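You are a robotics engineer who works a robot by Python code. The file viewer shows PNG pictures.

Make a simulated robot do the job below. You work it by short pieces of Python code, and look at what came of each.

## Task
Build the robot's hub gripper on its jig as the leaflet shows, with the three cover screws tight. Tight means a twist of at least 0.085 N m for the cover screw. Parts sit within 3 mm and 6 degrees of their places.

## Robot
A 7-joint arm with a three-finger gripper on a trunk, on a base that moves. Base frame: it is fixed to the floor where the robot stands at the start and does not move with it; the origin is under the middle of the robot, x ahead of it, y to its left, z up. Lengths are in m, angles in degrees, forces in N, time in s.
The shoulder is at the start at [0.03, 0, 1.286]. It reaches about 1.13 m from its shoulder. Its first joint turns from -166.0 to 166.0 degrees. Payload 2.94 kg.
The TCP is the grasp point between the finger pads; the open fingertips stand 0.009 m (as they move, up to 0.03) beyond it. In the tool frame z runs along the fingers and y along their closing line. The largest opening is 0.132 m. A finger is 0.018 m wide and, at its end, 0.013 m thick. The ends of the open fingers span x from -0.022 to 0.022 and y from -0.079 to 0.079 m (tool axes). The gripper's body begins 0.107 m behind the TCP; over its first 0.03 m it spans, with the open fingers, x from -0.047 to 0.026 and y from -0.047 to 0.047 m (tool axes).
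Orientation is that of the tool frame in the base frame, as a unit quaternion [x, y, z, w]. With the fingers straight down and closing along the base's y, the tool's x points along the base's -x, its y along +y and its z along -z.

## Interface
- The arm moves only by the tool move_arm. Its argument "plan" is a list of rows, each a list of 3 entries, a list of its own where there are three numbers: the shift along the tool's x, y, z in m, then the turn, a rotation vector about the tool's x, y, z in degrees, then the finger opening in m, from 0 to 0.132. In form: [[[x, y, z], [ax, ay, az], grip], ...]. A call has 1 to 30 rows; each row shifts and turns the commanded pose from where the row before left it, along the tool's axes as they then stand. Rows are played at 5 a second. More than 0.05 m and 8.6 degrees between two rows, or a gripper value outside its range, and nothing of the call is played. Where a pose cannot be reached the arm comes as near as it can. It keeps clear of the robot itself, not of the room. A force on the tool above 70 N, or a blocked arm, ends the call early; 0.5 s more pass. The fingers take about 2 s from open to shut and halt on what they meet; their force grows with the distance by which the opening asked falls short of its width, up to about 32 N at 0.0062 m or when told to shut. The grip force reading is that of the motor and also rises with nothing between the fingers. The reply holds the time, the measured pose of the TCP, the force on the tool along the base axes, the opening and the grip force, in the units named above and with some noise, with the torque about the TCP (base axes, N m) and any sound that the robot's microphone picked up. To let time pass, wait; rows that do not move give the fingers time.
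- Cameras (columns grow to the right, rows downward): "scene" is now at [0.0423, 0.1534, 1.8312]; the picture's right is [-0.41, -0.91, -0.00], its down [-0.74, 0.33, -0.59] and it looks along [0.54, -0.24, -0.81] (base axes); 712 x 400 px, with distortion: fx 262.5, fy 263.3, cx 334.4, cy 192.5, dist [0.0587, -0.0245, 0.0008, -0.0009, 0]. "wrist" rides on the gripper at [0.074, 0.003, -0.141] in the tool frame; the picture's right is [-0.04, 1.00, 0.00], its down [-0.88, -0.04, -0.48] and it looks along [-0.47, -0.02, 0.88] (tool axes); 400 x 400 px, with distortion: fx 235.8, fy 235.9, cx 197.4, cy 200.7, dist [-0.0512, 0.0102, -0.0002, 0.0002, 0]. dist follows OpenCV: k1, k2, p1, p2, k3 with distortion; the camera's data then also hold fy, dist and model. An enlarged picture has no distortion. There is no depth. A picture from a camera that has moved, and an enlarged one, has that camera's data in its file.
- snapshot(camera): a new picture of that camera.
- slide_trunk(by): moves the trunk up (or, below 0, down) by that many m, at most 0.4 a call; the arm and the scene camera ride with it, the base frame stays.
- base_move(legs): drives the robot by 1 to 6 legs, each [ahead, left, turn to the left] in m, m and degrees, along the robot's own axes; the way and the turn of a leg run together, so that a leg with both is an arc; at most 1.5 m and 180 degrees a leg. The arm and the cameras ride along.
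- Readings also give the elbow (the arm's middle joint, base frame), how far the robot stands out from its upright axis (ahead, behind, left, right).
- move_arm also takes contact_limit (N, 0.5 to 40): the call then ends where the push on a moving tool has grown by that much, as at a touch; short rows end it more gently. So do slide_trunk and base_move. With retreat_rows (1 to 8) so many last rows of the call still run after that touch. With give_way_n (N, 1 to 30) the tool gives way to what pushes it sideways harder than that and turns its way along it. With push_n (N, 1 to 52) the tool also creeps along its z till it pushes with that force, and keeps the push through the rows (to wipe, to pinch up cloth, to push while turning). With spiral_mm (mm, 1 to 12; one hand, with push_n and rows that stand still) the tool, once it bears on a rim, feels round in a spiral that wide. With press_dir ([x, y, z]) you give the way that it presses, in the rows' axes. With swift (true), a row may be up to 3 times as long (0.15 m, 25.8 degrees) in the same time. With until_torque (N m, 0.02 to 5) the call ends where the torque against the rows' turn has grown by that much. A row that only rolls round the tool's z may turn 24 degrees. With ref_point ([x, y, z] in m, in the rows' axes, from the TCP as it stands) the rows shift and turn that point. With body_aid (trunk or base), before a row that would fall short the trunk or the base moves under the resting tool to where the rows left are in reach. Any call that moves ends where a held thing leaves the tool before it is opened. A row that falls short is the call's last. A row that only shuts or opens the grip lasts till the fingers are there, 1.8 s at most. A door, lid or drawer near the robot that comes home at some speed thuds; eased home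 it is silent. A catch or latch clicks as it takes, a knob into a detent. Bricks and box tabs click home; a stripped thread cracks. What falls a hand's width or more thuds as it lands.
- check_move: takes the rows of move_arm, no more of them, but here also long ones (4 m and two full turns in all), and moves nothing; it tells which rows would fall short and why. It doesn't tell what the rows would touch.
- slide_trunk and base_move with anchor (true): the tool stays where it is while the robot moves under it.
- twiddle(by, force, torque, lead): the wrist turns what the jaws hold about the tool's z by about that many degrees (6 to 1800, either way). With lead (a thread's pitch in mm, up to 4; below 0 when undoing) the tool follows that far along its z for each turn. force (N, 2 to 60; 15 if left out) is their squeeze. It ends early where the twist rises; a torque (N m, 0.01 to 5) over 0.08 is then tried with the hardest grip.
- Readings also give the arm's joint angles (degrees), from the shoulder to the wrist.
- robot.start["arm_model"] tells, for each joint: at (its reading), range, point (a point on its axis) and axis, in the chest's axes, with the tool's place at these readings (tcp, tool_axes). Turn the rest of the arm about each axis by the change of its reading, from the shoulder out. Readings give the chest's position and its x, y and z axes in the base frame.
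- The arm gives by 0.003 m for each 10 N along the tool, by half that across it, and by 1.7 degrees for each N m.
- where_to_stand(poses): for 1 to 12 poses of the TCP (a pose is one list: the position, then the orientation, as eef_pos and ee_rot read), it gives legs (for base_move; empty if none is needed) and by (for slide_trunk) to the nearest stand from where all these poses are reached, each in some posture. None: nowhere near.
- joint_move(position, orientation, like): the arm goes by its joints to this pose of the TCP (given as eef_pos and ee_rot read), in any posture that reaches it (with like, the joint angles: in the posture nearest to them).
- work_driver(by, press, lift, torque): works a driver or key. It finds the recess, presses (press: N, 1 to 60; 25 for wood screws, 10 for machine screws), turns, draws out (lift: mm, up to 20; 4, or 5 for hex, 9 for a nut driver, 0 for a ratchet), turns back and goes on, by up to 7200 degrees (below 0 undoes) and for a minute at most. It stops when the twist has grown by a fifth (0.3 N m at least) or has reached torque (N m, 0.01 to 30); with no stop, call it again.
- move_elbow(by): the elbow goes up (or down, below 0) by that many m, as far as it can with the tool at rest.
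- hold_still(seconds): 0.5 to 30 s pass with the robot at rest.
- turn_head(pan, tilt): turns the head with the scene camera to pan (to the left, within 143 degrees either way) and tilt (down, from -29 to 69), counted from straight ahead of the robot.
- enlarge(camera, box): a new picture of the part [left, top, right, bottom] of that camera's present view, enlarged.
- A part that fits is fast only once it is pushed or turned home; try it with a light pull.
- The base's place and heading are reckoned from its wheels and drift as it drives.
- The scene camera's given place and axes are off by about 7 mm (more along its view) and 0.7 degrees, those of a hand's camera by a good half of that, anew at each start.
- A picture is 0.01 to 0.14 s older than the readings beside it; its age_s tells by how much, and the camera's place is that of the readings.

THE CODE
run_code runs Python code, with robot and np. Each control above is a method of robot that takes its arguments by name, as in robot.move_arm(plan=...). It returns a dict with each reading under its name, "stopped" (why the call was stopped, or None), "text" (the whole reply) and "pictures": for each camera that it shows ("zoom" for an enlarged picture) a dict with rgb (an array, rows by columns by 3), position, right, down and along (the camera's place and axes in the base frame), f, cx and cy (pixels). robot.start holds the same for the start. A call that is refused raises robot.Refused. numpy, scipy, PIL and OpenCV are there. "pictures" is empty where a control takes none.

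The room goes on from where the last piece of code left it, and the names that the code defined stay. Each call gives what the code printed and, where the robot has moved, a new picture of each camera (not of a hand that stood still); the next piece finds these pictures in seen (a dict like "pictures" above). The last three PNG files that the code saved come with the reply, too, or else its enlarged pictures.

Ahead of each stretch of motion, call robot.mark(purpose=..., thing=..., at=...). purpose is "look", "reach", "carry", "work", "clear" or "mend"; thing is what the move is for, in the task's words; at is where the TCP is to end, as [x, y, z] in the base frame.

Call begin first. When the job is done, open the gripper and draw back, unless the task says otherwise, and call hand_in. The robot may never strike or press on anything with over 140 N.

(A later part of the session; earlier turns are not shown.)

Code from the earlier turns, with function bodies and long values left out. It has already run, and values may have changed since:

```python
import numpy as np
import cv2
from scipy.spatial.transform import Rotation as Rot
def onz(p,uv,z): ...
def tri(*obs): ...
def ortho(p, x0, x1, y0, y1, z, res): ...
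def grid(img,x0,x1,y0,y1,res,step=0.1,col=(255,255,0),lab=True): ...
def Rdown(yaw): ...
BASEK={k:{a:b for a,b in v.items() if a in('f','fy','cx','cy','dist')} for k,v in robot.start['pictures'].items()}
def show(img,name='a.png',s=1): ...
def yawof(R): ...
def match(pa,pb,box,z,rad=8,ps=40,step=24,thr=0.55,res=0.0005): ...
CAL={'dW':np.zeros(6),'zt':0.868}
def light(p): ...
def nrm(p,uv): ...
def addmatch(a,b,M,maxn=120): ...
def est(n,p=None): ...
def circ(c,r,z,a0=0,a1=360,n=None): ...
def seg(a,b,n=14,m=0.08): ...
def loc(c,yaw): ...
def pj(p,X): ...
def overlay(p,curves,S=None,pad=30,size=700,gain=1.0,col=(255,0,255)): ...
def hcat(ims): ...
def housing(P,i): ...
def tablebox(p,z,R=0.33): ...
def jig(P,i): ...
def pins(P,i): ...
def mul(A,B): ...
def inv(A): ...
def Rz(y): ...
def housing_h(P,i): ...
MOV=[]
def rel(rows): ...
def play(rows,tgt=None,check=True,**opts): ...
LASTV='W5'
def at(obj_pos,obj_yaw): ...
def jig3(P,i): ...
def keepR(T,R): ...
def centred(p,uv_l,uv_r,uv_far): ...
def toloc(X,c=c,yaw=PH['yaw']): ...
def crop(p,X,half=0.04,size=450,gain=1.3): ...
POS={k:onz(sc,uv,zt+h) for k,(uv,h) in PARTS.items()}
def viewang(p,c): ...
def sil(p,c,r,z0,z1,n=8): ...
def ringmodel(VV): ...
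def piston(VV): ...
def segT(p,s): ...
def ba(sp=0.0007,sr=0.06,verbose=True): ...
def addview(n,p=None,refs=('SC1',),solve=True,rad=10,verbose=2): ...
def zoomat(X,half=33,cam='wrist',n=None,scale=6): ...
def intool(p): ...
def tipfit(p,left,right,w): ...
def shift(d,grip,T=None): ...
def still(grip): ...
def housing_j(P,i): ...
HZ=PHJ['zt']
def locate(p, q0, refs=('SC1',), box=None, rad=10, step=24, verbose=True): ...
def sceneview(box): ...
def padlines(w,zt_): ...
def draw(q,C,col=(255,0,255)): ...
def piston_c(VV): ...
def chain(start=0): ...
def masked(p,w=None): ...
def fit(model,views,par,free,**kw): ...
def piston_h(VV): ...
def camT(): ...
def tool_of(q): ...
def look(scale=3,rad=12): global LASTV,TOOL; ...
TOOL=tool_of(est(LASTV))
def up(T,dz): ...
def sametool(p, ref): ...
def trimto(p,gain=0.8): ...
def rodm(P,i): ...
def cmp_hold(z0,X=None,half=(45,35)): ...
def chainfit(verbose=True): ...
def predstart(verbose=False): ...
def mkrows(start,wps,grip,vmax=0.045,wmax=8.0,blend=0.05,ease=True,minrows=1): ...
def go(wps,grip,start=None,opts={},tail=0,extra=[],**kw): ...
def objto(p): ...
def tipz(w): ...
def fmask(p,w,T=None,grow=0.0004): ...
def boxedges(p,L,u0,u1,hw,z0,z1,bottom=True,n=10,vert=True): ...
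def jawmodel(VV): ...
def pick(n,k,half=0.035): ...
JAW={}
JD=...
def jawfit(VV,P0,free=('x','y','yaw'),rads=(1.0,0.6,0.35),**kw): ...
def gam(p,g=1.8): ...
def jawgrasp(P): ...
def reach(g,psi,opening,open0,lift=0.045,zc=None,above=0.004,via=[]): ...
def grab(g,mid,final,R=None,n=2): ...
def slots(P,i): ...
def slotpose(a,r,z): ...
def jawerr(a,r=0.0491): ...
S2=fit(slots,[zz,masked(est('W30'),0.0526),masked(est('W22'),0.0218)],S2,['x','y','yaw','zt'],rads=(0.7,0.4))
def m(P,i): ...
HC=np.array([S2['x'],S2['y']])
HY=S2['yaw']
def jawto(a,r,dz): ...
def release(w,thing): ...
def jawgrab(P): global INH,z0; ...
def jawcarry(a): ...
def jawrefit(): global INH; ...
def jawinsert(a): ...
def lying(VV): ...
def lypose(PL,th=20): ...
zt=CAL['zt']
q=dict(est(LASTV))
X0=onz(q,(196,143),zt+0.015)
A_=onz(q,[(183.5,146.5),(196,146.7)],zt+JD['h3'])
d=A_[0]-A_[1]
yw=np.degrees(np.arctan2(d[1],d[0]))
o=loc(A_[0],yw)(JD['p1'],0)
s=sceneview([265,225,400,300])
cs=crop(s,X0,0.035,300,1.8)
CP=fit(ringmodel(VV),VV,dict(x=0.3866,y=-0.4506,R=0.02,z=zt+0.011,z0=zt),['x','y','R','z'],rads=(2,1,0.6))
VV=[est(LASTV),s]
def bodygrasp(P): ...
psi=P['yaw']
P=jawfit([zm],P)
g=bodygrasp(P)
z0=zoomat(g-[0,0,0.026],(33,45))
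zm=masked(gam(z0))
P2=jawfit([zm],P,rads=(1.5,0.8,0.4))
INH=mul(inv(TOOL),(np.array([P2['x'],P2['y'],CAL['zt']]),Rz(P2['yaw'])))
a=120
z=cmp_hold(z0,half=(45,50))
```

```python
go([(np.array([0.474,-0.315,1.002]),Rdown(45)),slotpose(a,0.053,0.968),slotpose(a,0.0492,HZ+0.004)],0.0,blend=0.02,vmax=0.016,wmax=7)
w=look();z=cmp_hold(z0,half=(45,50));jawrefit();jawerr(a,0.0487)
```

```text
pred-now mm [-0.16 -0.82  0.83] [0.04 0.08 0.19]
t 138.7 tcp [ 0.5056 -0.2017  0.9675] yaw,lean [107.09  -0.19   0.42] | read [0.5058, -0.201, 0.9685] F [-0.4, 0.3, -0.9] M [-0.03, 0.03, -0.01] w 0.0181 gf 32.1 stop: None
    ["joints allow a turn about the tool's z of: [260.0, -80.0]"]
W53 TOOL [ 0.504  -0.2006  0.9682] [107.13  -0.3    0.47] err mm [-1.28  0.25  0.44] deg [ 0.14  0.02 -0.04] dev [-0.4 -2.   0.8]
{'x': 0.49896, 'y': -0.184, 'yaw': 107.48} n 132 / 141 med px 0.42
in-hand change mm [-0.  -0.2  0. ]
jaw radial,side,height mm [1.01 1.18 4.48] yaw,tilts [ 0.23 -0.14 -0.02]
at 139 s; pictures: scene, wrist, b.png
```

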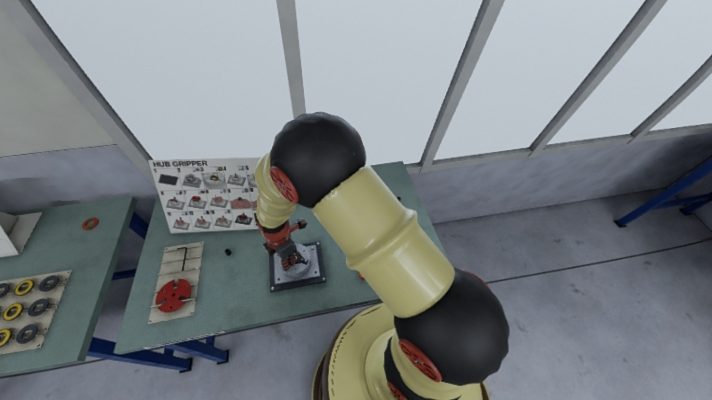

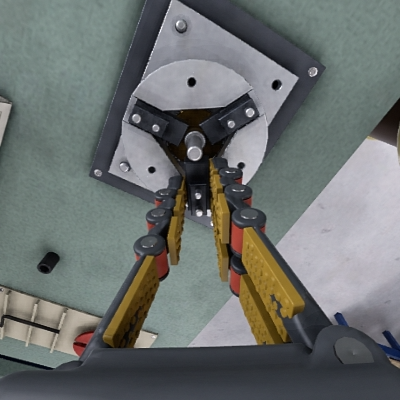

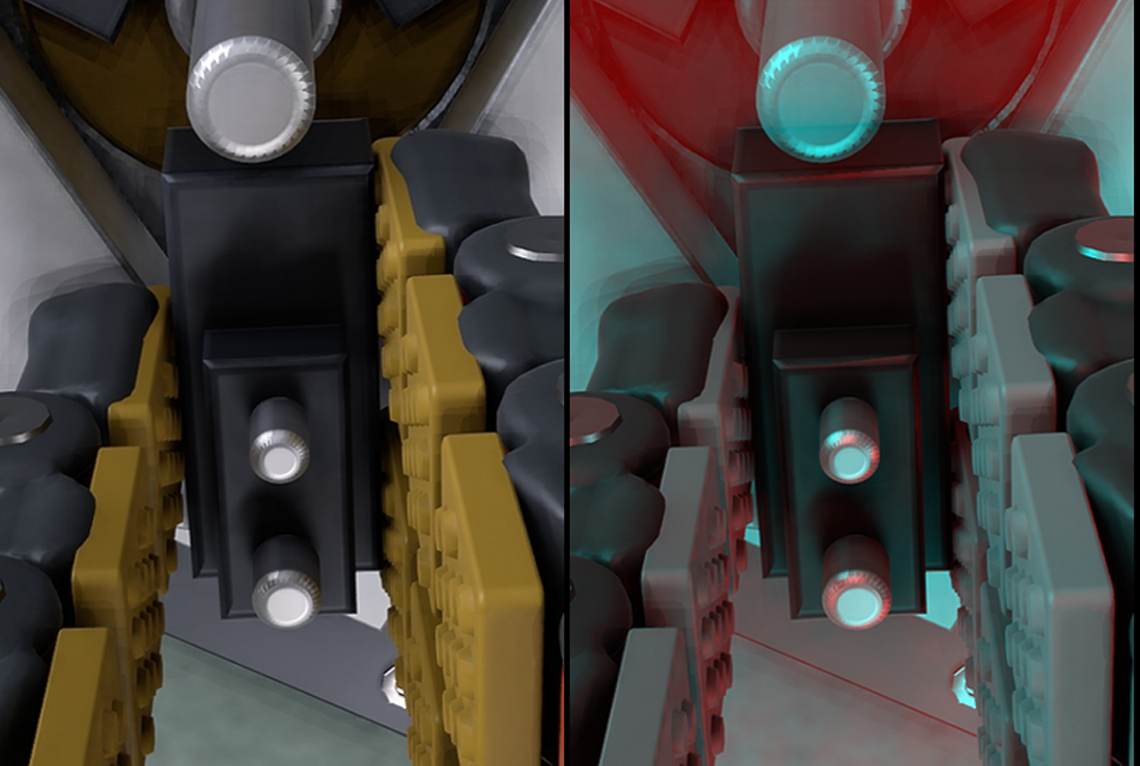

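```python
zz=masked(zoomat([*HC,HZ],(75,60)))
def slots2(P,i):
    C=slots(P,i);return [c for k,c in enumerate(C) if k%5>=3]
S3=fit(slots2,[zz],S2,['x','y','yaw'],rads=(0.7,0.4));print(HC,HY)
go([jawto(a,0.0489,0.0016)],0.0,vmax=0.0011,ease=False);look();e=jawerr(a,0.0489)
if abs(e[1])<0.0009 and abs(e[0])<0.0009:
    go([jawto(a,0.0489,min(e[2]-0.0003,0.001)),jawto(a,0.0489,-0.0036)],0.0,vmax=0.001,blend=0.0005,ease=False,opts=dict(contact_limit=6))
    w=look();MOV[-1]['loaded']=True;jawerr(a,0.0489)
z=cmp_hold(z0,half=(45,50))
```

```text
{'x': 0.51478, 'y': -0.23112, 'yaw': -12.53} n 89 / 89 med px 1.03
[ 0.5148 -0.2311] -12.74508031954121
pred-now mm [ 0.75 -0.38  0.02] [-0.12 -0.02  0.03]
t 139.6 tcp [ 0.5055 -0.201   0.9646] yaw,lean [107.    -0.28   0.47] | read [0.5049, -0.2016, 0.9641] F [-0.6, 0.2, -1.3] M [-0.01, -0.01, 0.0] w 0.0181 gf 31.5 stop: None
    ["joints allow a turn about the tool's z of: [260.0, -80.0]"]
W54 TOOL [ 0.5051 -0.2004  0.9648] [107.11  -0.32   0.46] err mm [-0.29  0.66 -0.56] deg [ 0.1   0.05 -0.05] dev [ 0.6 -2.3  0.4]
jaw radial,side,height mm [0.71 0.1  1.04] yaw,tilts [ 0.21 -0.14  0.01]
pred-now mm [ 0.13 -0.17  0.13] [-0.08 -0.04  0.04]
t 140.9 tcp [ 0.5059 -0.2019  0.96  ] yaw,lean [107.09  -0.2    0.41] | read [0.5042, -0.203, 0.9596] F [0.4, -1.1, -1.0] M [-0.05, -0.01, 0.02] w 0.0181 gf 32.3 stop: None
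    ["joints allow a turn about the tool's z of: [260.0, -80.0]"]
W55 TOOL [ 0.5047 -0.2007  0.9596] [107.12  -0.25   0.38] err mm [-0.71  0.32 -0.53] deg [ 0.01 -0.04 -0.03] dev [-0.2 -1.6 -0.2]
jaw radial,side,height mm [ 0.46  0.56 -4.15] yaw,tilts [ 0.22 -0.04 -0.04]
at 141 s; pictures: scene, wrist, b.png
```

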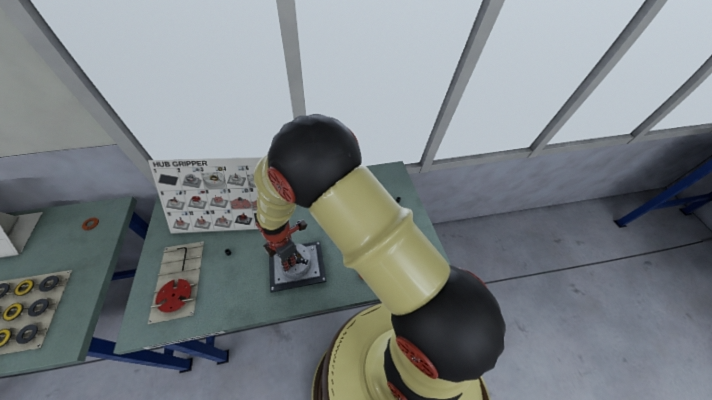

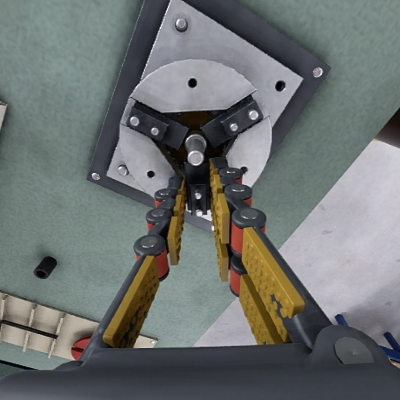

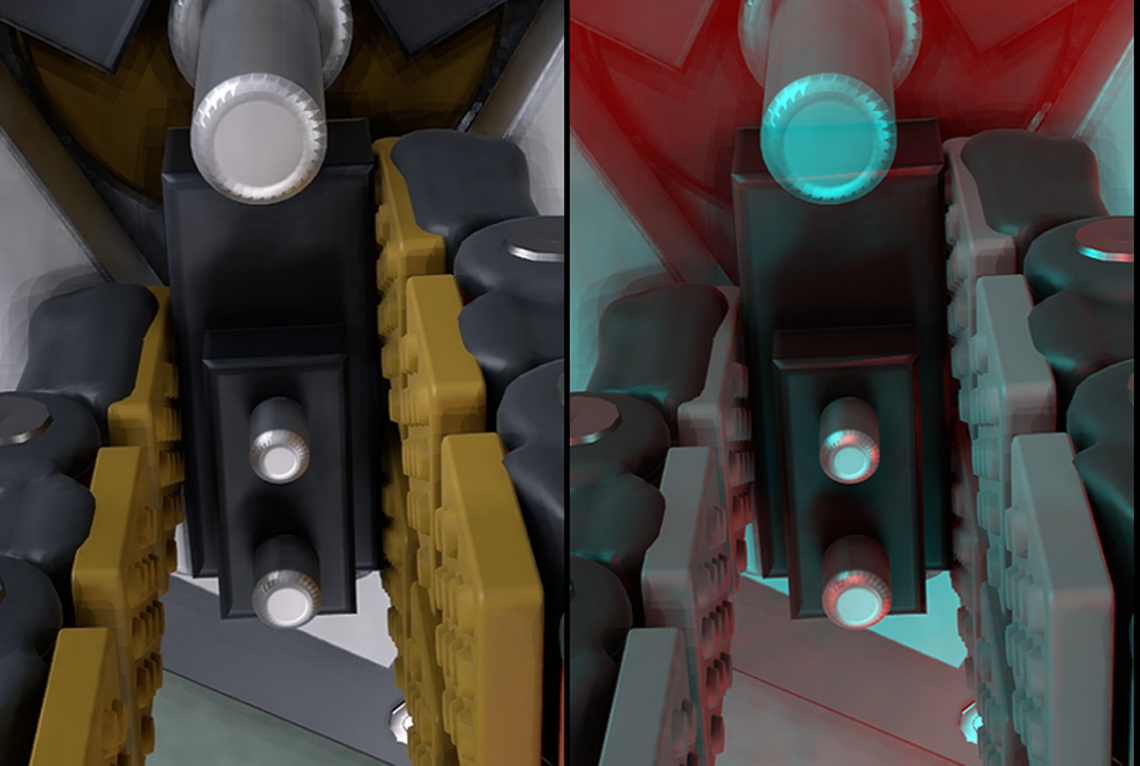

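```python
def tipz(w): return 0.032-(0.0577-np.sqrt(0.0577**2-((w-0.043)/2)**2))
def fmask(p,w,T=None,grow=0.0004):
    T=T or tool_of(p);m=np.zeros(p['rgb'].shape[:2],np.uint8);tz=tipz(w)-0.002
    for sgn,xs in((-1,(0.009,-0.009)),(1,(0.022,0.004)),(1,(-0.004,-0.022))):
        for z0,z1,t0,t1,dx,y0 in((tz+grow,tz-0.026,0.0135,0.016,0.0,-grow),(tz-0.02,tz-0.075,0.021,0.026,0.0015,0.0008)):
            P=[[x+np.sign(x-np.mean(xs))*(grow+dx),sgn*(w/2+y),zz] for x in xs for zz,t in((z0,t0),(z1,t1)) for y in(y0,t)]
            u=pj(p,T[0]+T[1].apply(P));cv2.fillConvexPoly(m,cv2.convexHull(np.round(u).astype(np.int32)),1)
    return m
release(0.026,'jaw');w=look();MOV[-1]['loaded']=True
z=zoomat([*HC,HZ],(75,75));show(gam(z,1.5),'a.png',1.1)
zt=CAL['zt']
show(hcat([crop(est(n),POS['cover'],0.085,600,1.3)['rgb'] for n in('SC1',)]+[crop(sceneview([140,235,260,330]),POS['cover'],0.085,600,1.3)['rgb']]),'b.png')
```

```text
t 141.9 tcp [ 0.5071 -0.2026  0.9603] yaw,lean [107.09  -0.22   0.34] | read [0.5048, -0.202, 0.9605] F [-0.1, 0.3, 3.2] M [-0.03, -0.02, 0.0] w 0.0261 gf 0.0 stop: None
    ['mean force: [0.06, -0.12, 1.95]', "joints allow a turn about the tool's z of: [260.0, -80.0]"]
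W56 TOOL [ 0.5053 -0.2005  0.9603] [107.14  -0.26   0.3 ]  dev [-0.8 -0.7  0.2]
located n 371 med mm 0.056 shift [0.06 0.32 0.8 ]
at 142 s; pictures: scene, wrist, a.png, b.png
```

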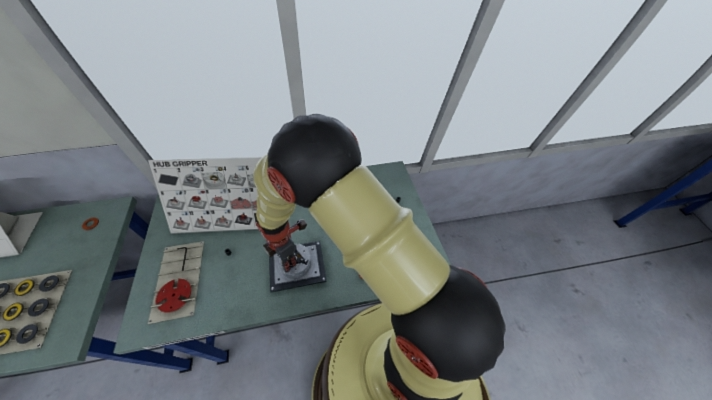

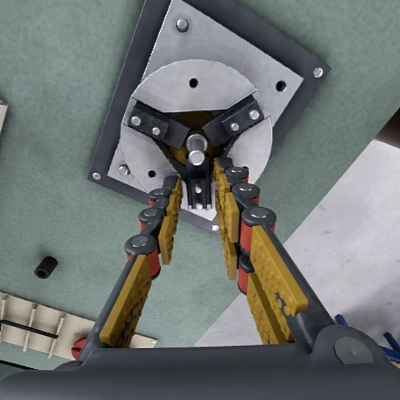

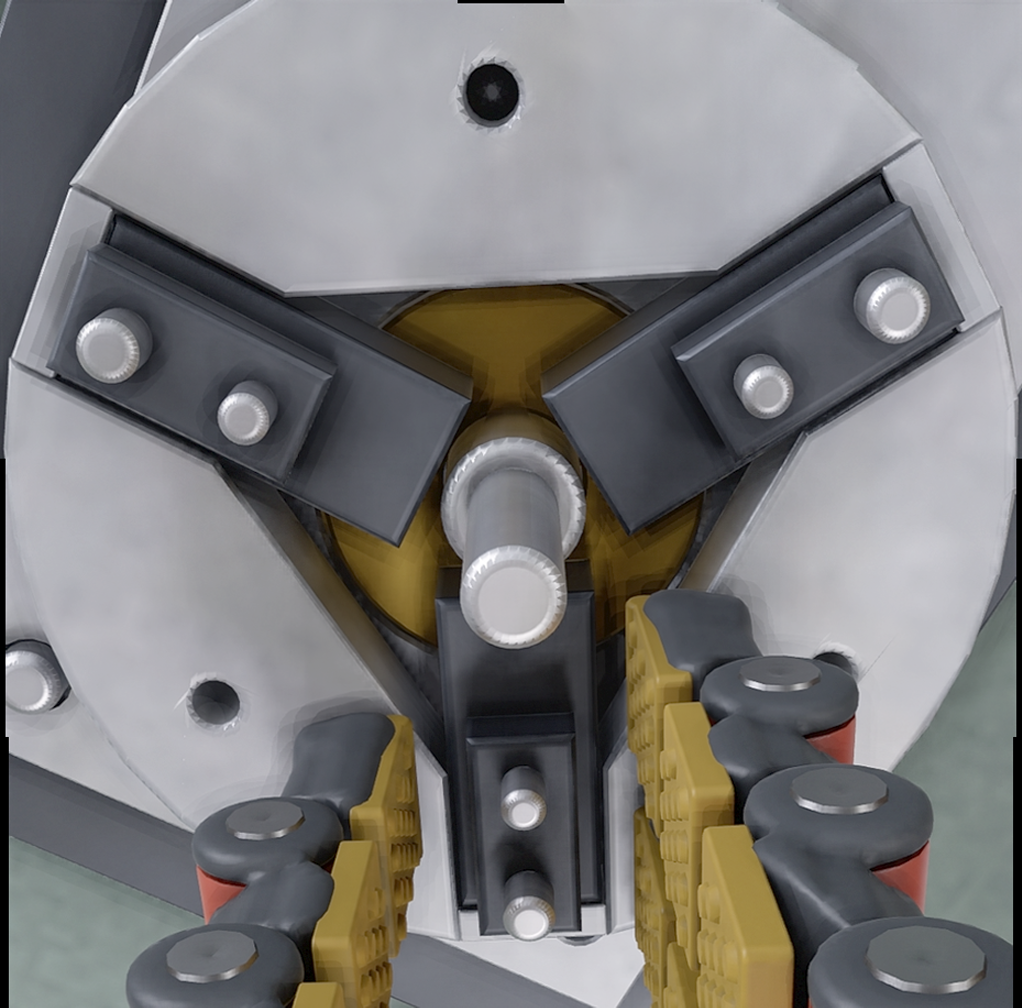

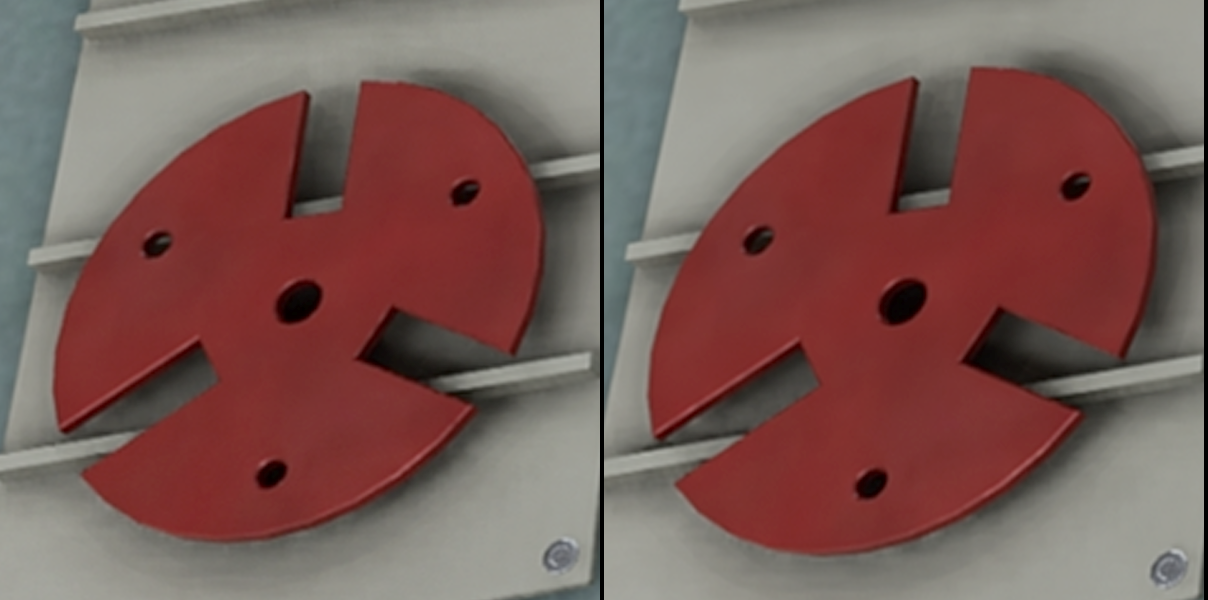

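```python
SCV=sceneview([140,225,260,330])
zc=zoomat(POS['cover']+[0.08,-0.02,0],(75,33))
c1=crop(est('SC1'),POS['cover'],0.085,600,1.3);c2=crop(est('W42'),POS['cover'],0.11,700,1.3);c3=crop(zc,POS['cover']+[0.07,-0.02,0],0.14,1100,1.3)
show(hcat([c2['rgb'],c3['rgb']]),'a.png')
o=ortho(SCV,0.48,0.80,0.05,0.30,0.875,0.0004);show(grid(o,0.48,0.80,0.05,0.30,0.0004,0.02),'b.png')
```

```text
located n 405 med mm 0.052 shift [-0.11  0.65  0.95]
at 142 s; pictures: a.png, b.png
```

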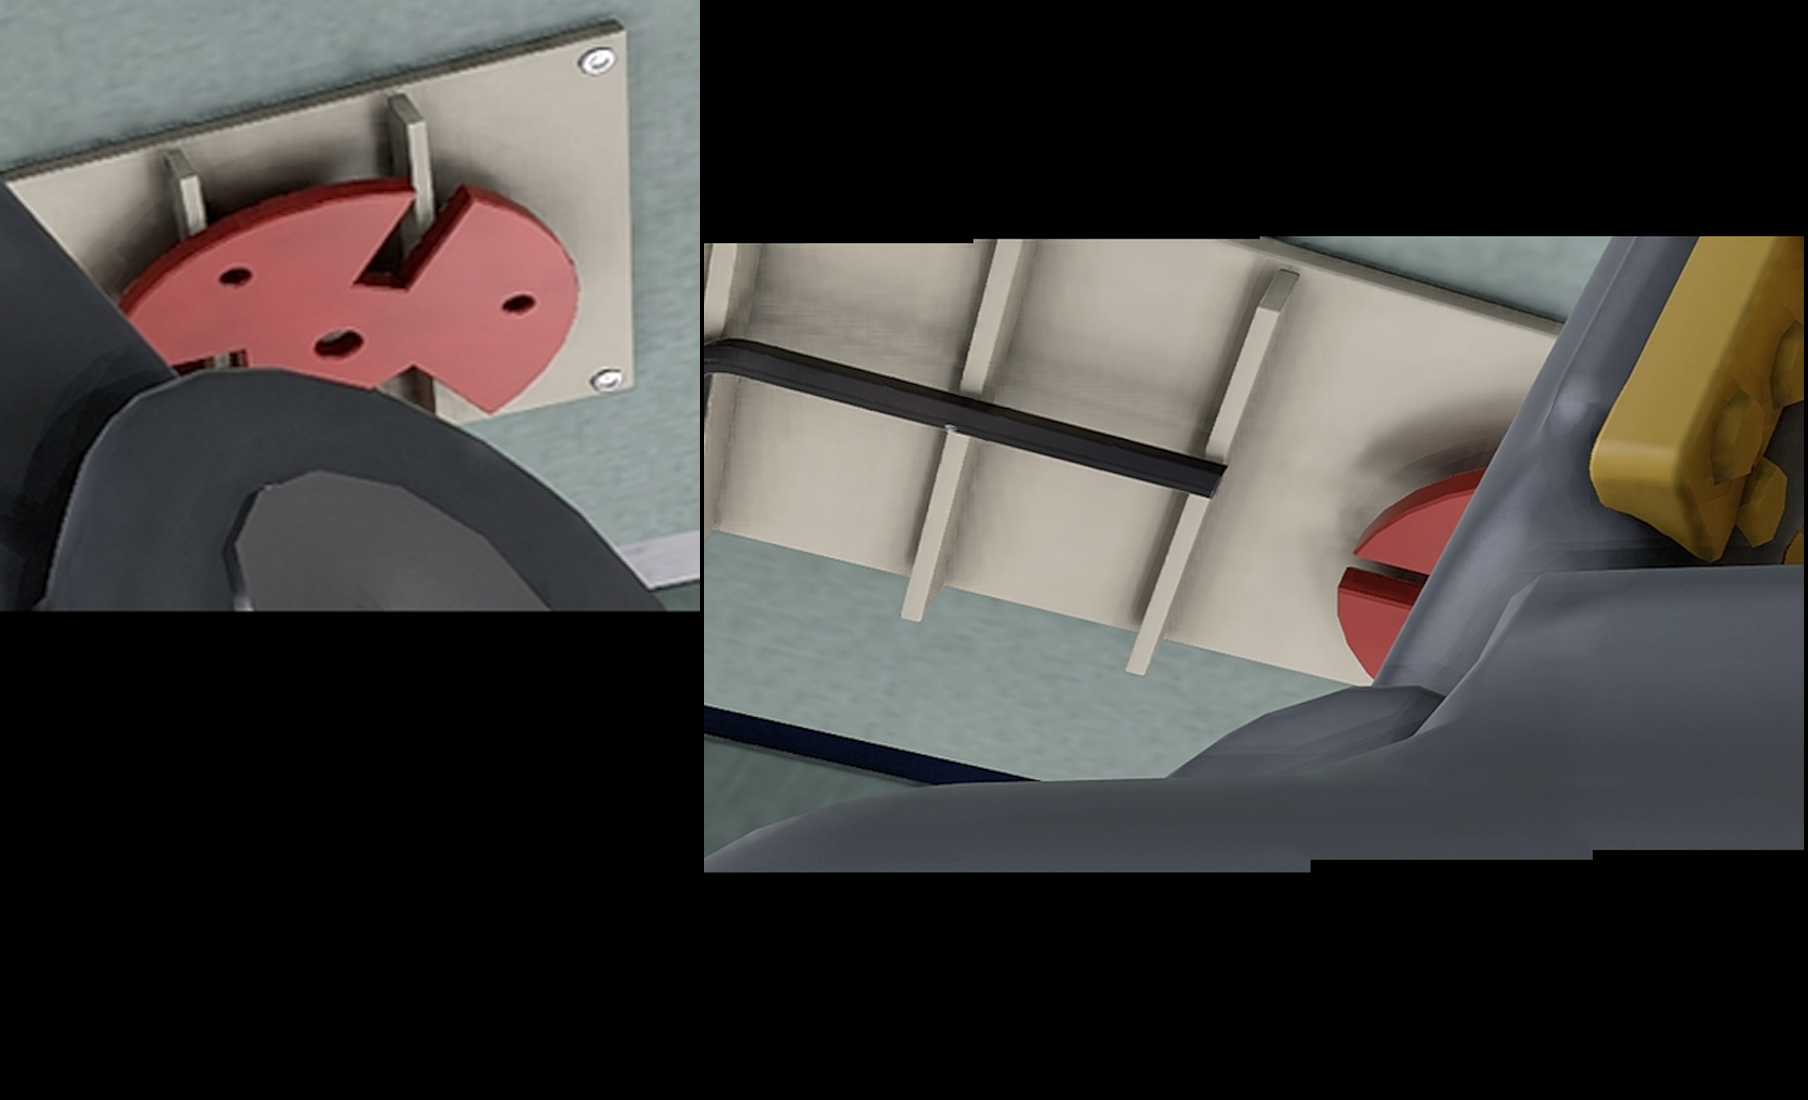

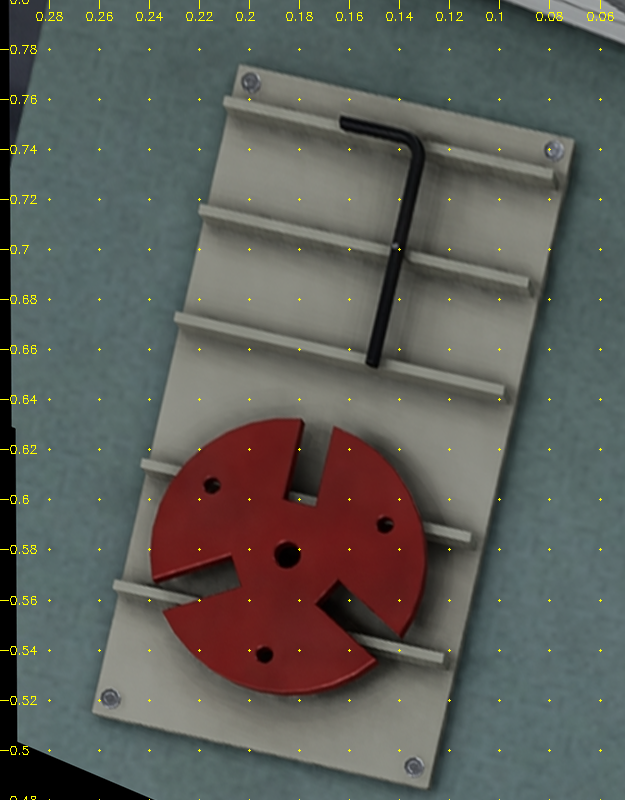

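```python
X,e=tri((c1,(298,301)),(c2,(338,343)));print('centre',X,e)
print('rib end',tri((c1,(589,358)),(c2,(415,123))),'tray screw',tri((c1,(561,555)),(c2,(597,61))))
def covermodel(VV,bottom=True):
    def m(P,i):
        c=(P['x'],P['y']);z=P['z'];C=[circ(c,P['rc'],z)];va=viewang(VV[i],c)
        for a in(0,120,240):
            L=loc(c,P['yaw']+a);C+=[seg(L(P['si'],P['sw'],z),L(0.054,P['sw'],z),12),seg(L(P['si'],-P['sw'],z),L(0.054,-P['sw'],z),12),seg(L(P['si'],-P['sw'],z),L(P['si'],P['sw'],z),8,0.15)]
            C+=[circ(c,P['R'],z,P['yaw']+a+10,P['yaw']+a+110,30),circ(loc(c,P['yaw']+a+60)(P['rs'],0),P['rh'],z)]
        return C
    return m
VV=[est('SC1'),SCV,crop(est('W42'),POS['cover'],0.075,300,1.3)]
CV=dict(x=X[0],y=X[1],z=X[2],yaw=-12.7,rc=0.0055,si=0.0215,sw=0.0068,R=0.055,rs=0.041,rh=0.0032)
CV=fit(covermodel(VV),VV,CV,list(CV),rads=(2,1,0.6))
show(hcat([overlay(p,fit.curves(i),size=560) for i,p in enumerate(VV)]),'a.png')
zr=CV['z']-0.005
for nm,uv in(('rib1',[(30,258),(598,165)]),('rib2',[(5,463),(589,358)]),('rib3',[(80,22),(270,-8)])):
    print(nm,toloc(onz(c1,uv,zr),(CV['x'],CV['y']),CV['yaw'])[:,:2].ravel())
```

```text
centre [0.5778 0.1849 0.8753] [0.0001 0.0001]
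rib end (array([0.5389, 0.1244, 0.8705]), array([0.0001, 0.0001])) tray screw (array([0.4978, 0.1383, 0.8634]), array([0., 0.]))
{'x': 0.57772, 'y': 0.18484, 'z': 0.87542, 'yaw': -12.86, 'rc': 0.0052, 'si': 0.02143, 'sw': 0.00663, 'R': 0.05479, 'rs': 0.04098, 'rh': 0.00319} n 814 / 888 med px 0.2
rib1 [ 0.0247  0.0676  0.0242 -0.0644]
rib2 [-0.0253  0.064  -0.0243 -0.0675]
rib3 [0.0854 0.0669 0.0852 0.0215]
at 142 s; pictures: a.png
```

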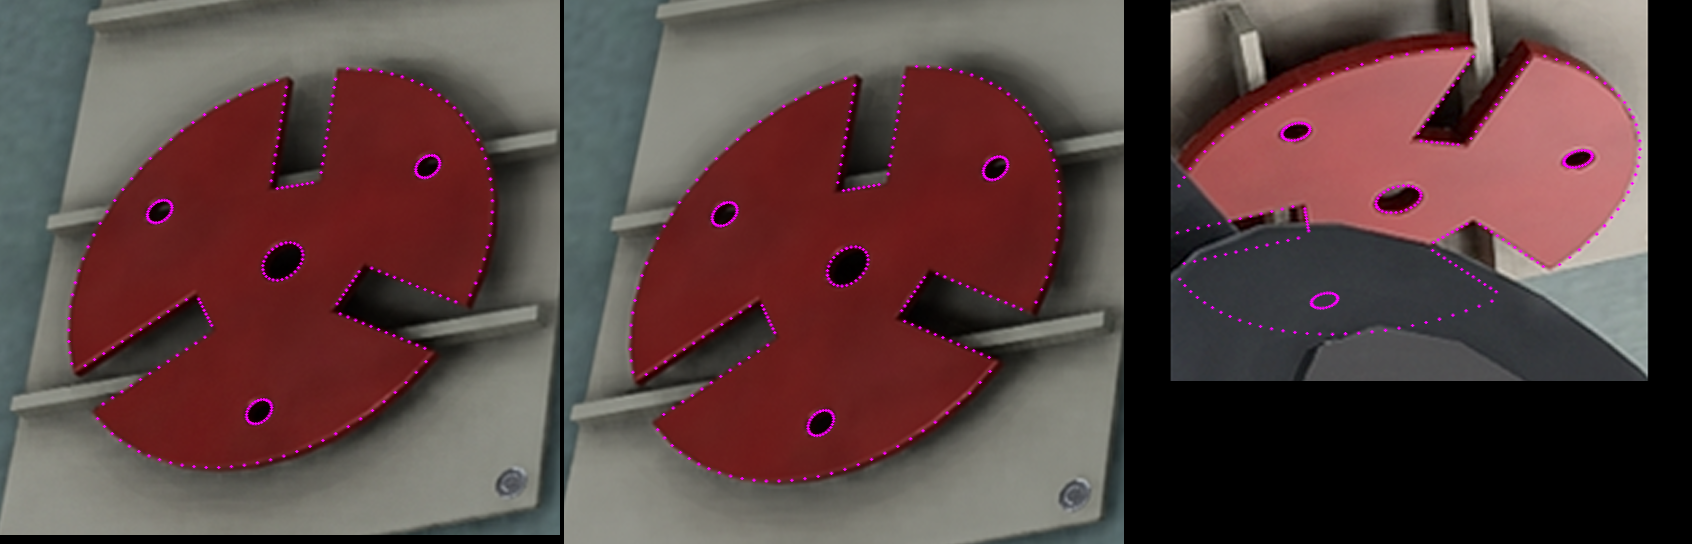

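```python
g=np.array([CV['x'],CV['y'],0.888]);psi=CV['yaw']+70
robot.mark(purpose='reach',thing='red cover',at=g.tolist())
reach(g,psi,0.124,0.026,lift=0.05,above=0.004)
w=look();z=zoomat([CV['x'],CV['y'],CV['z']],(85,70));zm=masked(z)
CV1=fit(covermodel([zm,est('SC1'),SCV]),[zm,est('SC1'),SCV],CV,list(CV),rads=(0.8,0.4));show(overlay(zm,fit.curves(0),S=1.1,pad=100),'a.png')
s=sceneview([265,225,400,300]);show(crop(s,np.array([*HC,HZ]),0.08,700,1.6),'b.png')
```

```text
pred-now mm [ 0.03 -0.24  0.02] [0.08 0.03 0.01]
t 146.2 tcp [0.5777 0.1847 0.8923] yaw,lean [57.14 -0.09  0.25] | read [0.5777, 0.1848, 0.893] F [-0.3, -0.3, -0.6] M [-0.03, 0.0, 0.02] w 0.1239 gf 0.0 stop: None
    ["joints allow a turn about the tool's z of: [180.0, -160.0]"]
W57 TOOL [0.5773 0.1859 0.892 ] [57.13 -0.09  0.3 ] err mm [-0.37  1.08  0.03] deg [ 0.3   0.09 -0.01] dev [-0.8 -1.3 -0.2]
{'x': 0.57804, 'y': 0.18514, 'z': 0.8748, 'yaw': -12.77, 'rc': 0.00522, 'si': 0.02151, 'sw': 0.00661, 'R': 0.0549, 'rs': 0.04106, 'rh': 0.00325} n 881 / 882 med px 0.21
located n 284 med mm 0.03 shift [ 0.02  0.05 -0.07]
at 146 s; pictures: scene, wrist, a.png, b.png
```

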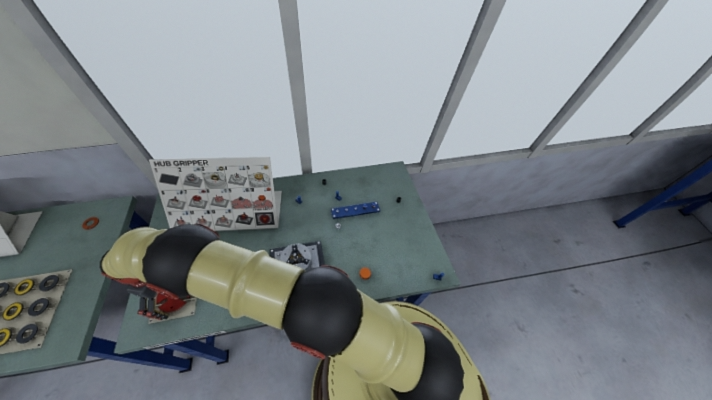

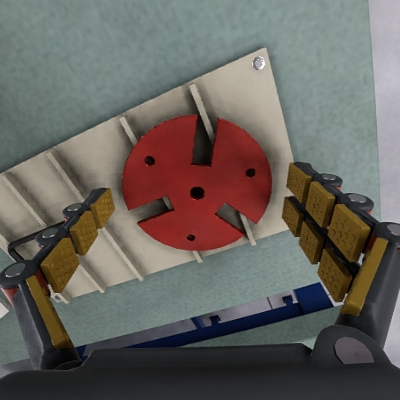

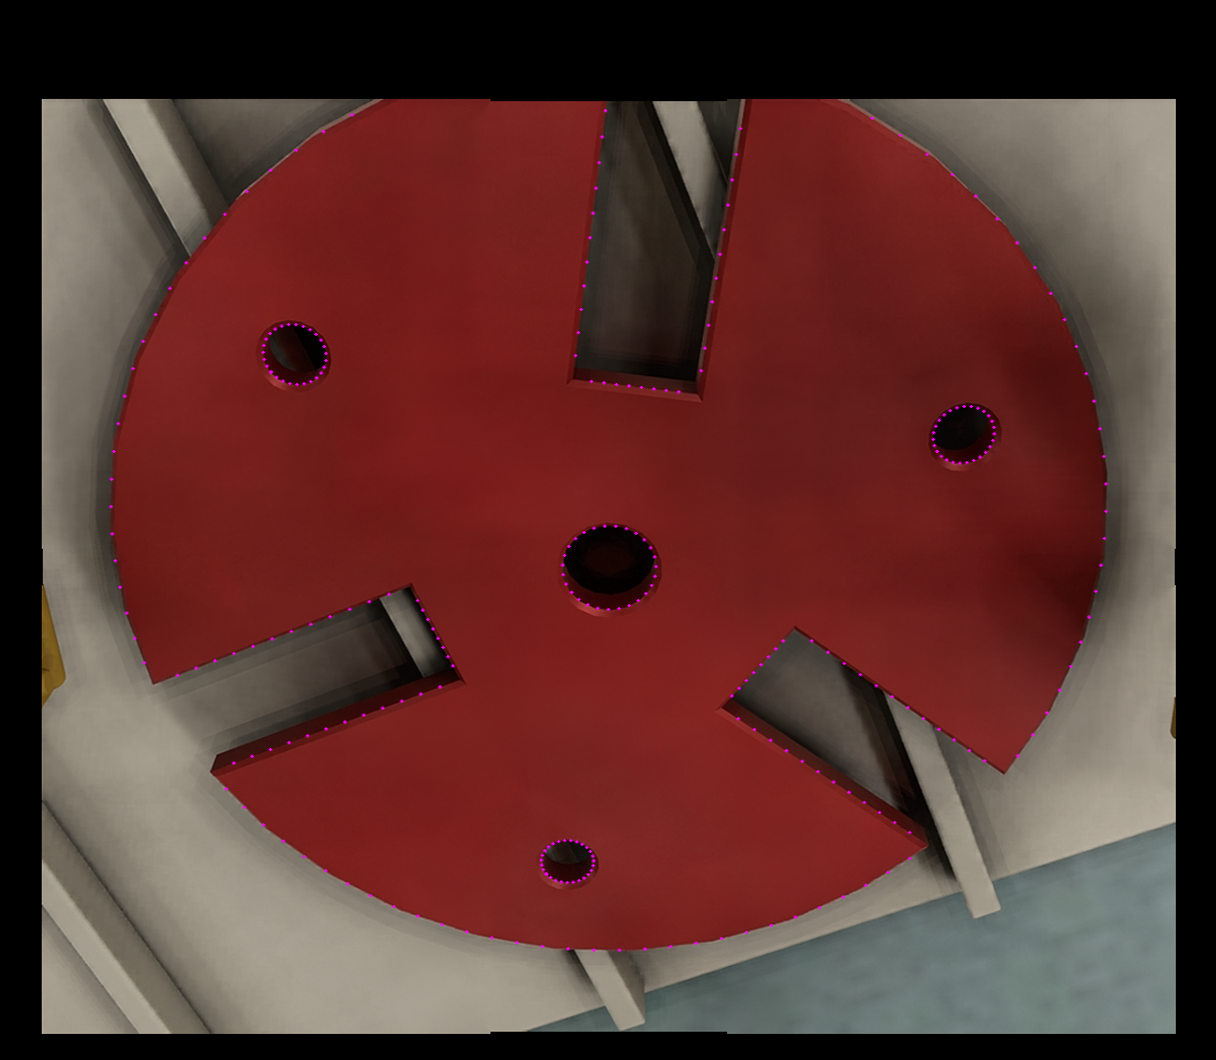

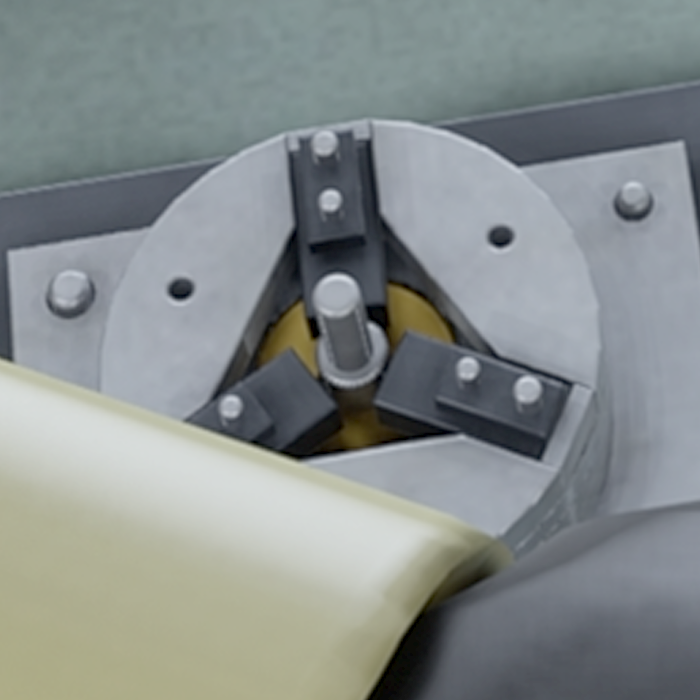

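```python
def pinsmodel(a):
    def m(P,i):
        L=loc((P['x'],P['y']),P['yaw']);return [circ(L(0,0),0.003,P['z']),circ(L(-0.014,0),0.0025,P['z'])]
    return m
JPIN={}
for a in(0,120,240):
    o=loc(HC,HY+a)(0.0432,0);VV=[est('W56'),s] if a!=120 else [est('W56'),dict(s,mask=np.zeros(s['rgb'].shape[:2],np.uint8))]
    mm=pinsmodel(a) if a!=120 else (lambda P,i:pinsmodel(a)(P,i)[(1 if i==1 else 0):])
    P=fit(mm,VV,dict(x=o[0],y=o[1],yaw=HY+a,z=0.9428),['x','y','yaw','z'],rads=(1,0.6,0.3),verbose=False);JPIN[a]=P
    print(a,'outer pin radial,side mm',np.round(toloc([P['x'],P['y'],0],HC,HY+a)[0,:2]*1e3,2),'yaw',round(P['yaw']-HY-a,2),'z',round(P['z'],4))
VV=[est('W56'),s]
RP=fit(lambda P,i:[circ((P['x'],P['y']),0.00495,P['z'],viewang(VV[i],HC)+80,viewang(VV[i],HC)+280)]+sil(VV[i],(P['x'],P['y']),0.00495,P['z']-0.015,P['z']-0.002),VV,dict(x=HC[0],y=HC[1],z=0.956),['x','y','z'],rads=(1,0.5,0.3))
g=np.array([CV1['x'],CV1['y'],0.888]);grab(g,0.119,0.095,n=3)
w=look();z0=zoomat([CV['x'],CV['y'],CV['z']],(85,80));zm=masked(z0);CV2=fit(covermodel([zm]),[zm],CV1,['x','y','yaw','z'],rads=(1.5,0.8,0.4))
show(overlay(zm,fit.curves(0),S=1.0,pad=100),'a.png')
```

```text
0 outer pin radial,side mm [43.19  0.2 ] yaw 0.06 z 0.9433
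120 outer pin radial,side mm [43.29 -0.53] yaw -1.63 z 0.9429
240 outer pin radial,side mm [43.43 -0.18] yaw 0.19 z 0.943
{'x': 0.51465, 'y': -0.23134, 'z': 0.95699} n 62 / 62 med px 0.48
pred-now mm [ 0.24 -0.79  0.19] [-0.26 -0.08  0.01]
t 148.7 tcp [0.58   0.1847 0.8895] yaw,lean [57.06 -0.16 -0.03] | read [0.579, 0.1847, 0.8888] F [-1.1, 0.3, 1.9] M [0.04, 0.08, -0.01] w 0.1091 gf 32.0 stop: None
    ["joints allow a turn about the tool's z of: [180.0, -160.0]"]
W58 TOOL [0.579  0.1859 0.8885] [57.11 -0.24 -0.03] err mm [0.92 0.8  0.45] deg [-0.07  0.23 -0.03] dev [-1.2 -1.2 -0.8]
{'x': 0.57834, 'y': 0.18494, 'yaw': -12.71, 'z': 0.87499} n 278 / 279 med px 0.28
at 149 s; pictures: scene, wrist, a.png
```

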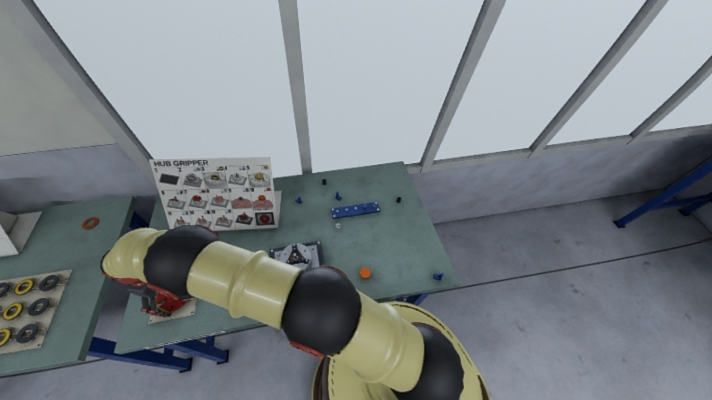

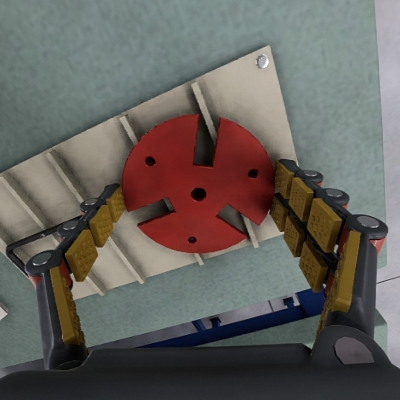

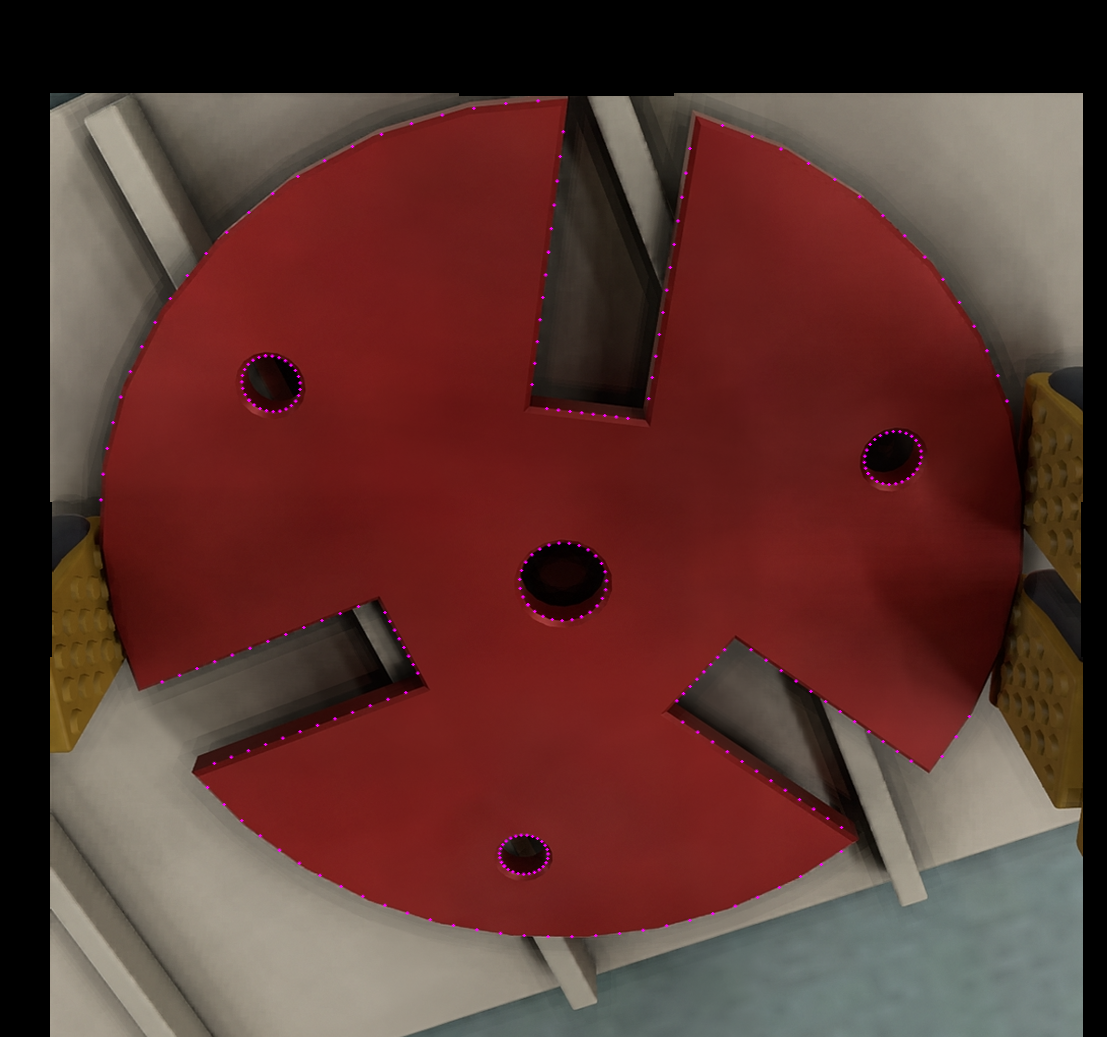

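```python
CB=0.0044
INH=mul(inv(TOOL),(np.array([CV2['x'],CV2['y'],CV2['z']-CB]),Rz(CV2['yaw'])));print(INH[0])
RC=np.array([0.5148,-0.2313])
robot.mark(purpose='carry',thing='red cover',at=at([*RC,HZ],HY)[0].tolist())
go([(TOOL[0]+[0,-0.003,0.035],None),at([0.535,-0.09,0.972],HY),at([*RC,0.975],HY),at([*RC,0.9615],HY)],0.095,blend=[0.025,0.05,0.008],vmax=0.026)
w=look()
def coverfit(free=('x','y','yaw','z')):
    global INH
    O=mul(TOOL,INH);z=zoomat(O[0],(85,80));zm=masked(z);yw=O[1].as_euler('zyx',degrees=True)[0]
    def m(P,i):
        C=covermodel([zm])(dict(P,x=0,y=0,z=0,yaw=0),0);R=Rot.from_rotvec([P['angx'],P['angy'],0],degrees=True)*Rz(P['yaw'])
        return [R.apply(c)+[P['x'],P['y'],P['z']] for c in C]
    rv=(O[1]*Rz(-yw)).as_rotvec(degrees=True)
    P=fit(m,[zm],dict(CV2,x=O[0][0],y=O[0][1],z=O[0][2]+CB,yaw=yw,angx=rv[0],angy=rv[1]),list(free),rads=(1,0.6,0.3));print('predicted',O[0]+[0,0,CB],yw,rv)
    show(overlay(zm,fit.curves(0),S=1.0,pad=60),'a.png');return P,z
P,z=coverfit(('x','y','yaw','z','angx','angy'));print(RC)
```

```text
[ 0.0011 -0.0001  0.0179]
pred-now mm [-0.14 -0.2  -0.08] [ 0.06 -0.2   0.03]
t 153.6 tcp [ 0.5155 -0.233   0.979 ] yaw,lean [57.09 -0.09 -0.13] | read [0.5145, -0.2319, 0.9786] F [0.1, -0.3, -1.3] M [0.01, 0.02, 0.0] w 0.1091 gf 31.5 stop: None
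    ["joints allow a turn about the tool's z of: [210.0, -130.0]"]
W59 TOOL [ 0.5146 -0.2306  0.9787] [57.14 -0.16 -0.1 ] err mm [-0.79 -0.31 -0.68] deg [-0.08 -0.09  0.07] dev [-1.1 -0.2 -0.1]
{'x': 0.51404, 'y': -0.2316, 'yaw': -12.73, 'z': 0.96519, 'angx': -0.21, 'angy': -0.27} n 280 / 280 med px 0.19
predicted [ 0.514  -0.2316  0.9652] -12.676411775307448 [-0.0754 -0.0865  0.0001]
[ 0.5148 -0.2313]
at 154 s; pictures: scene, wrist, a.png
```

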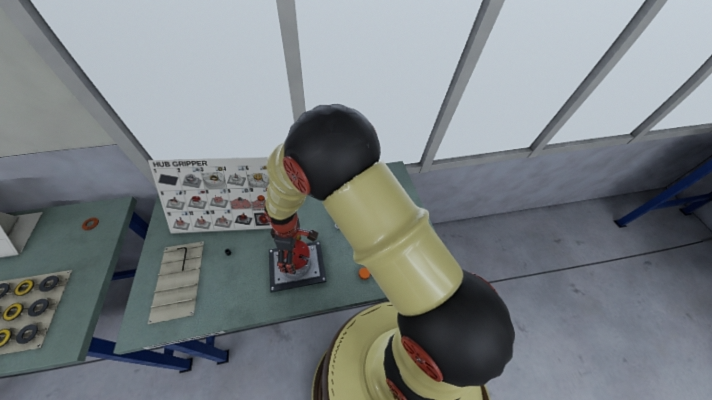

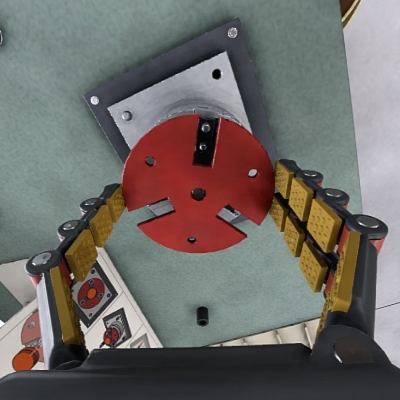

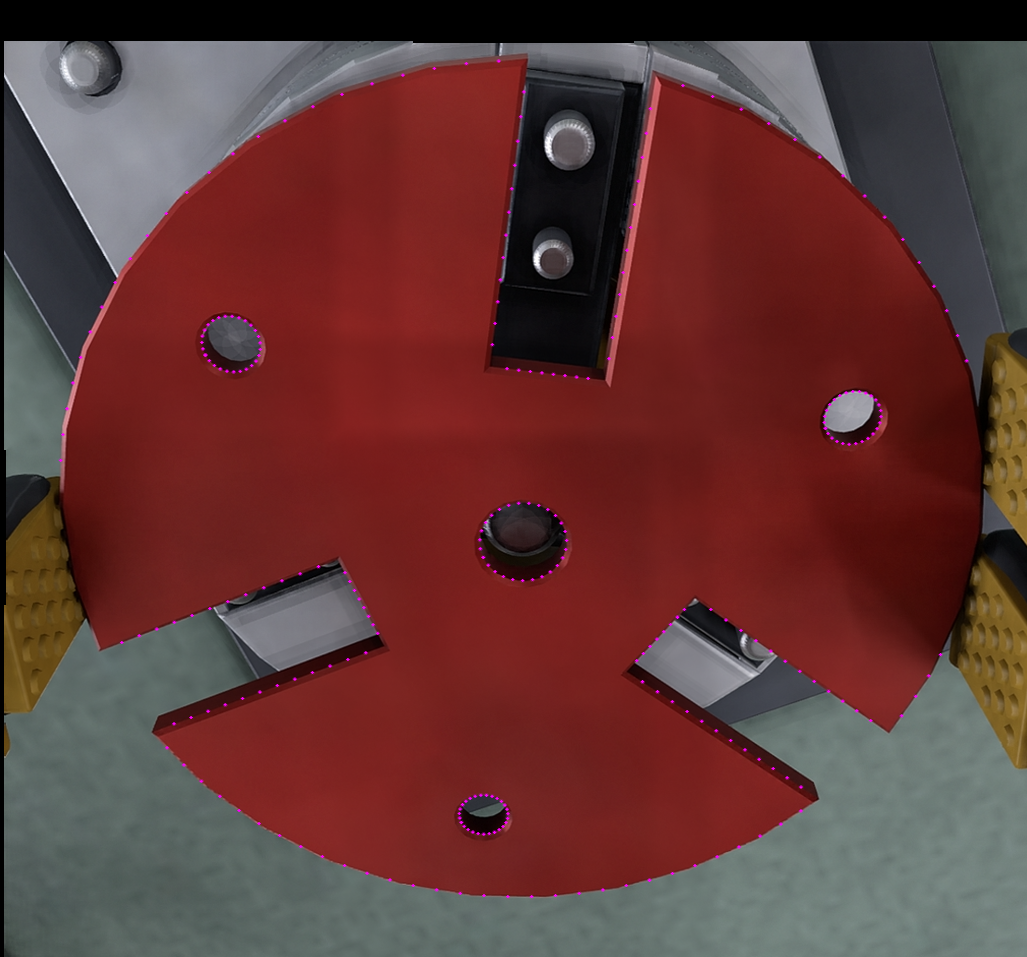

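```python
def coverr():
    O=mul(TOOL,INH);print('cover off mm',np.round((O[0]-[*RC,HZ])*1e3,2),'yaw,tilts',np.round((Rz(-HY)*O[1]).as_euler('zyx',degrees=True),2))
st=predstart(True);Rn=Rz(-0.12)*st[1]
go([(objto([*RC,0.9588])[0],Rn),(objto([*RC,0.9385])[0],Rn)],0.095,start=st,vmax=0.0016,blend=0.0005,ease=False,opts=dict(contact_limit=5))
w=look();coverr();P,z=coverfit(('x','y','yaw','z','angx','angy'))
```

```text
pred-now mm [0.32 0.   0.32] [ 0.07  0.08 -0.06]
t 156.9 tcp [ 0.5153 -0.2321  0.9558] yaw,lean [57.16 -0.11 -0.05] | read [0.5149, -0.2309, 0.9574] F [-0.7, 0.1, -0.9] M [-0.01, 0.0, 0.0] w 0.1091 gf 31.9 stop: None
    ["joints allow a turn about the tool's z of: [210.0, -130.0]"]
W60 TOOL [ 0.5155 -0.2301  0.9563] [57.13 -0.19 -0.1 ] err mm [ 0.13  0.14 -0.09] deg [-0.06 -0.05  0.16] dev [-0.1 -0.3  0.8]
cover off mm [0.12 0.14 9.86] yaw,tilts [ 0.05 -0.07 -0.06]
{'x': 0.51493, 'y': -0.23112, 'yaw': -12.76, 'z': 0.94276, 'angx': -0.23, 'angy': -0.29} n 272 / 280 med px 0.18
predicted [ 0.5149 -0.2312  0.9428] -12.692916802861566 [-0.0708 -0.0557  0.    ]
at 157 s; pictures: scene, wrist, a.png
```

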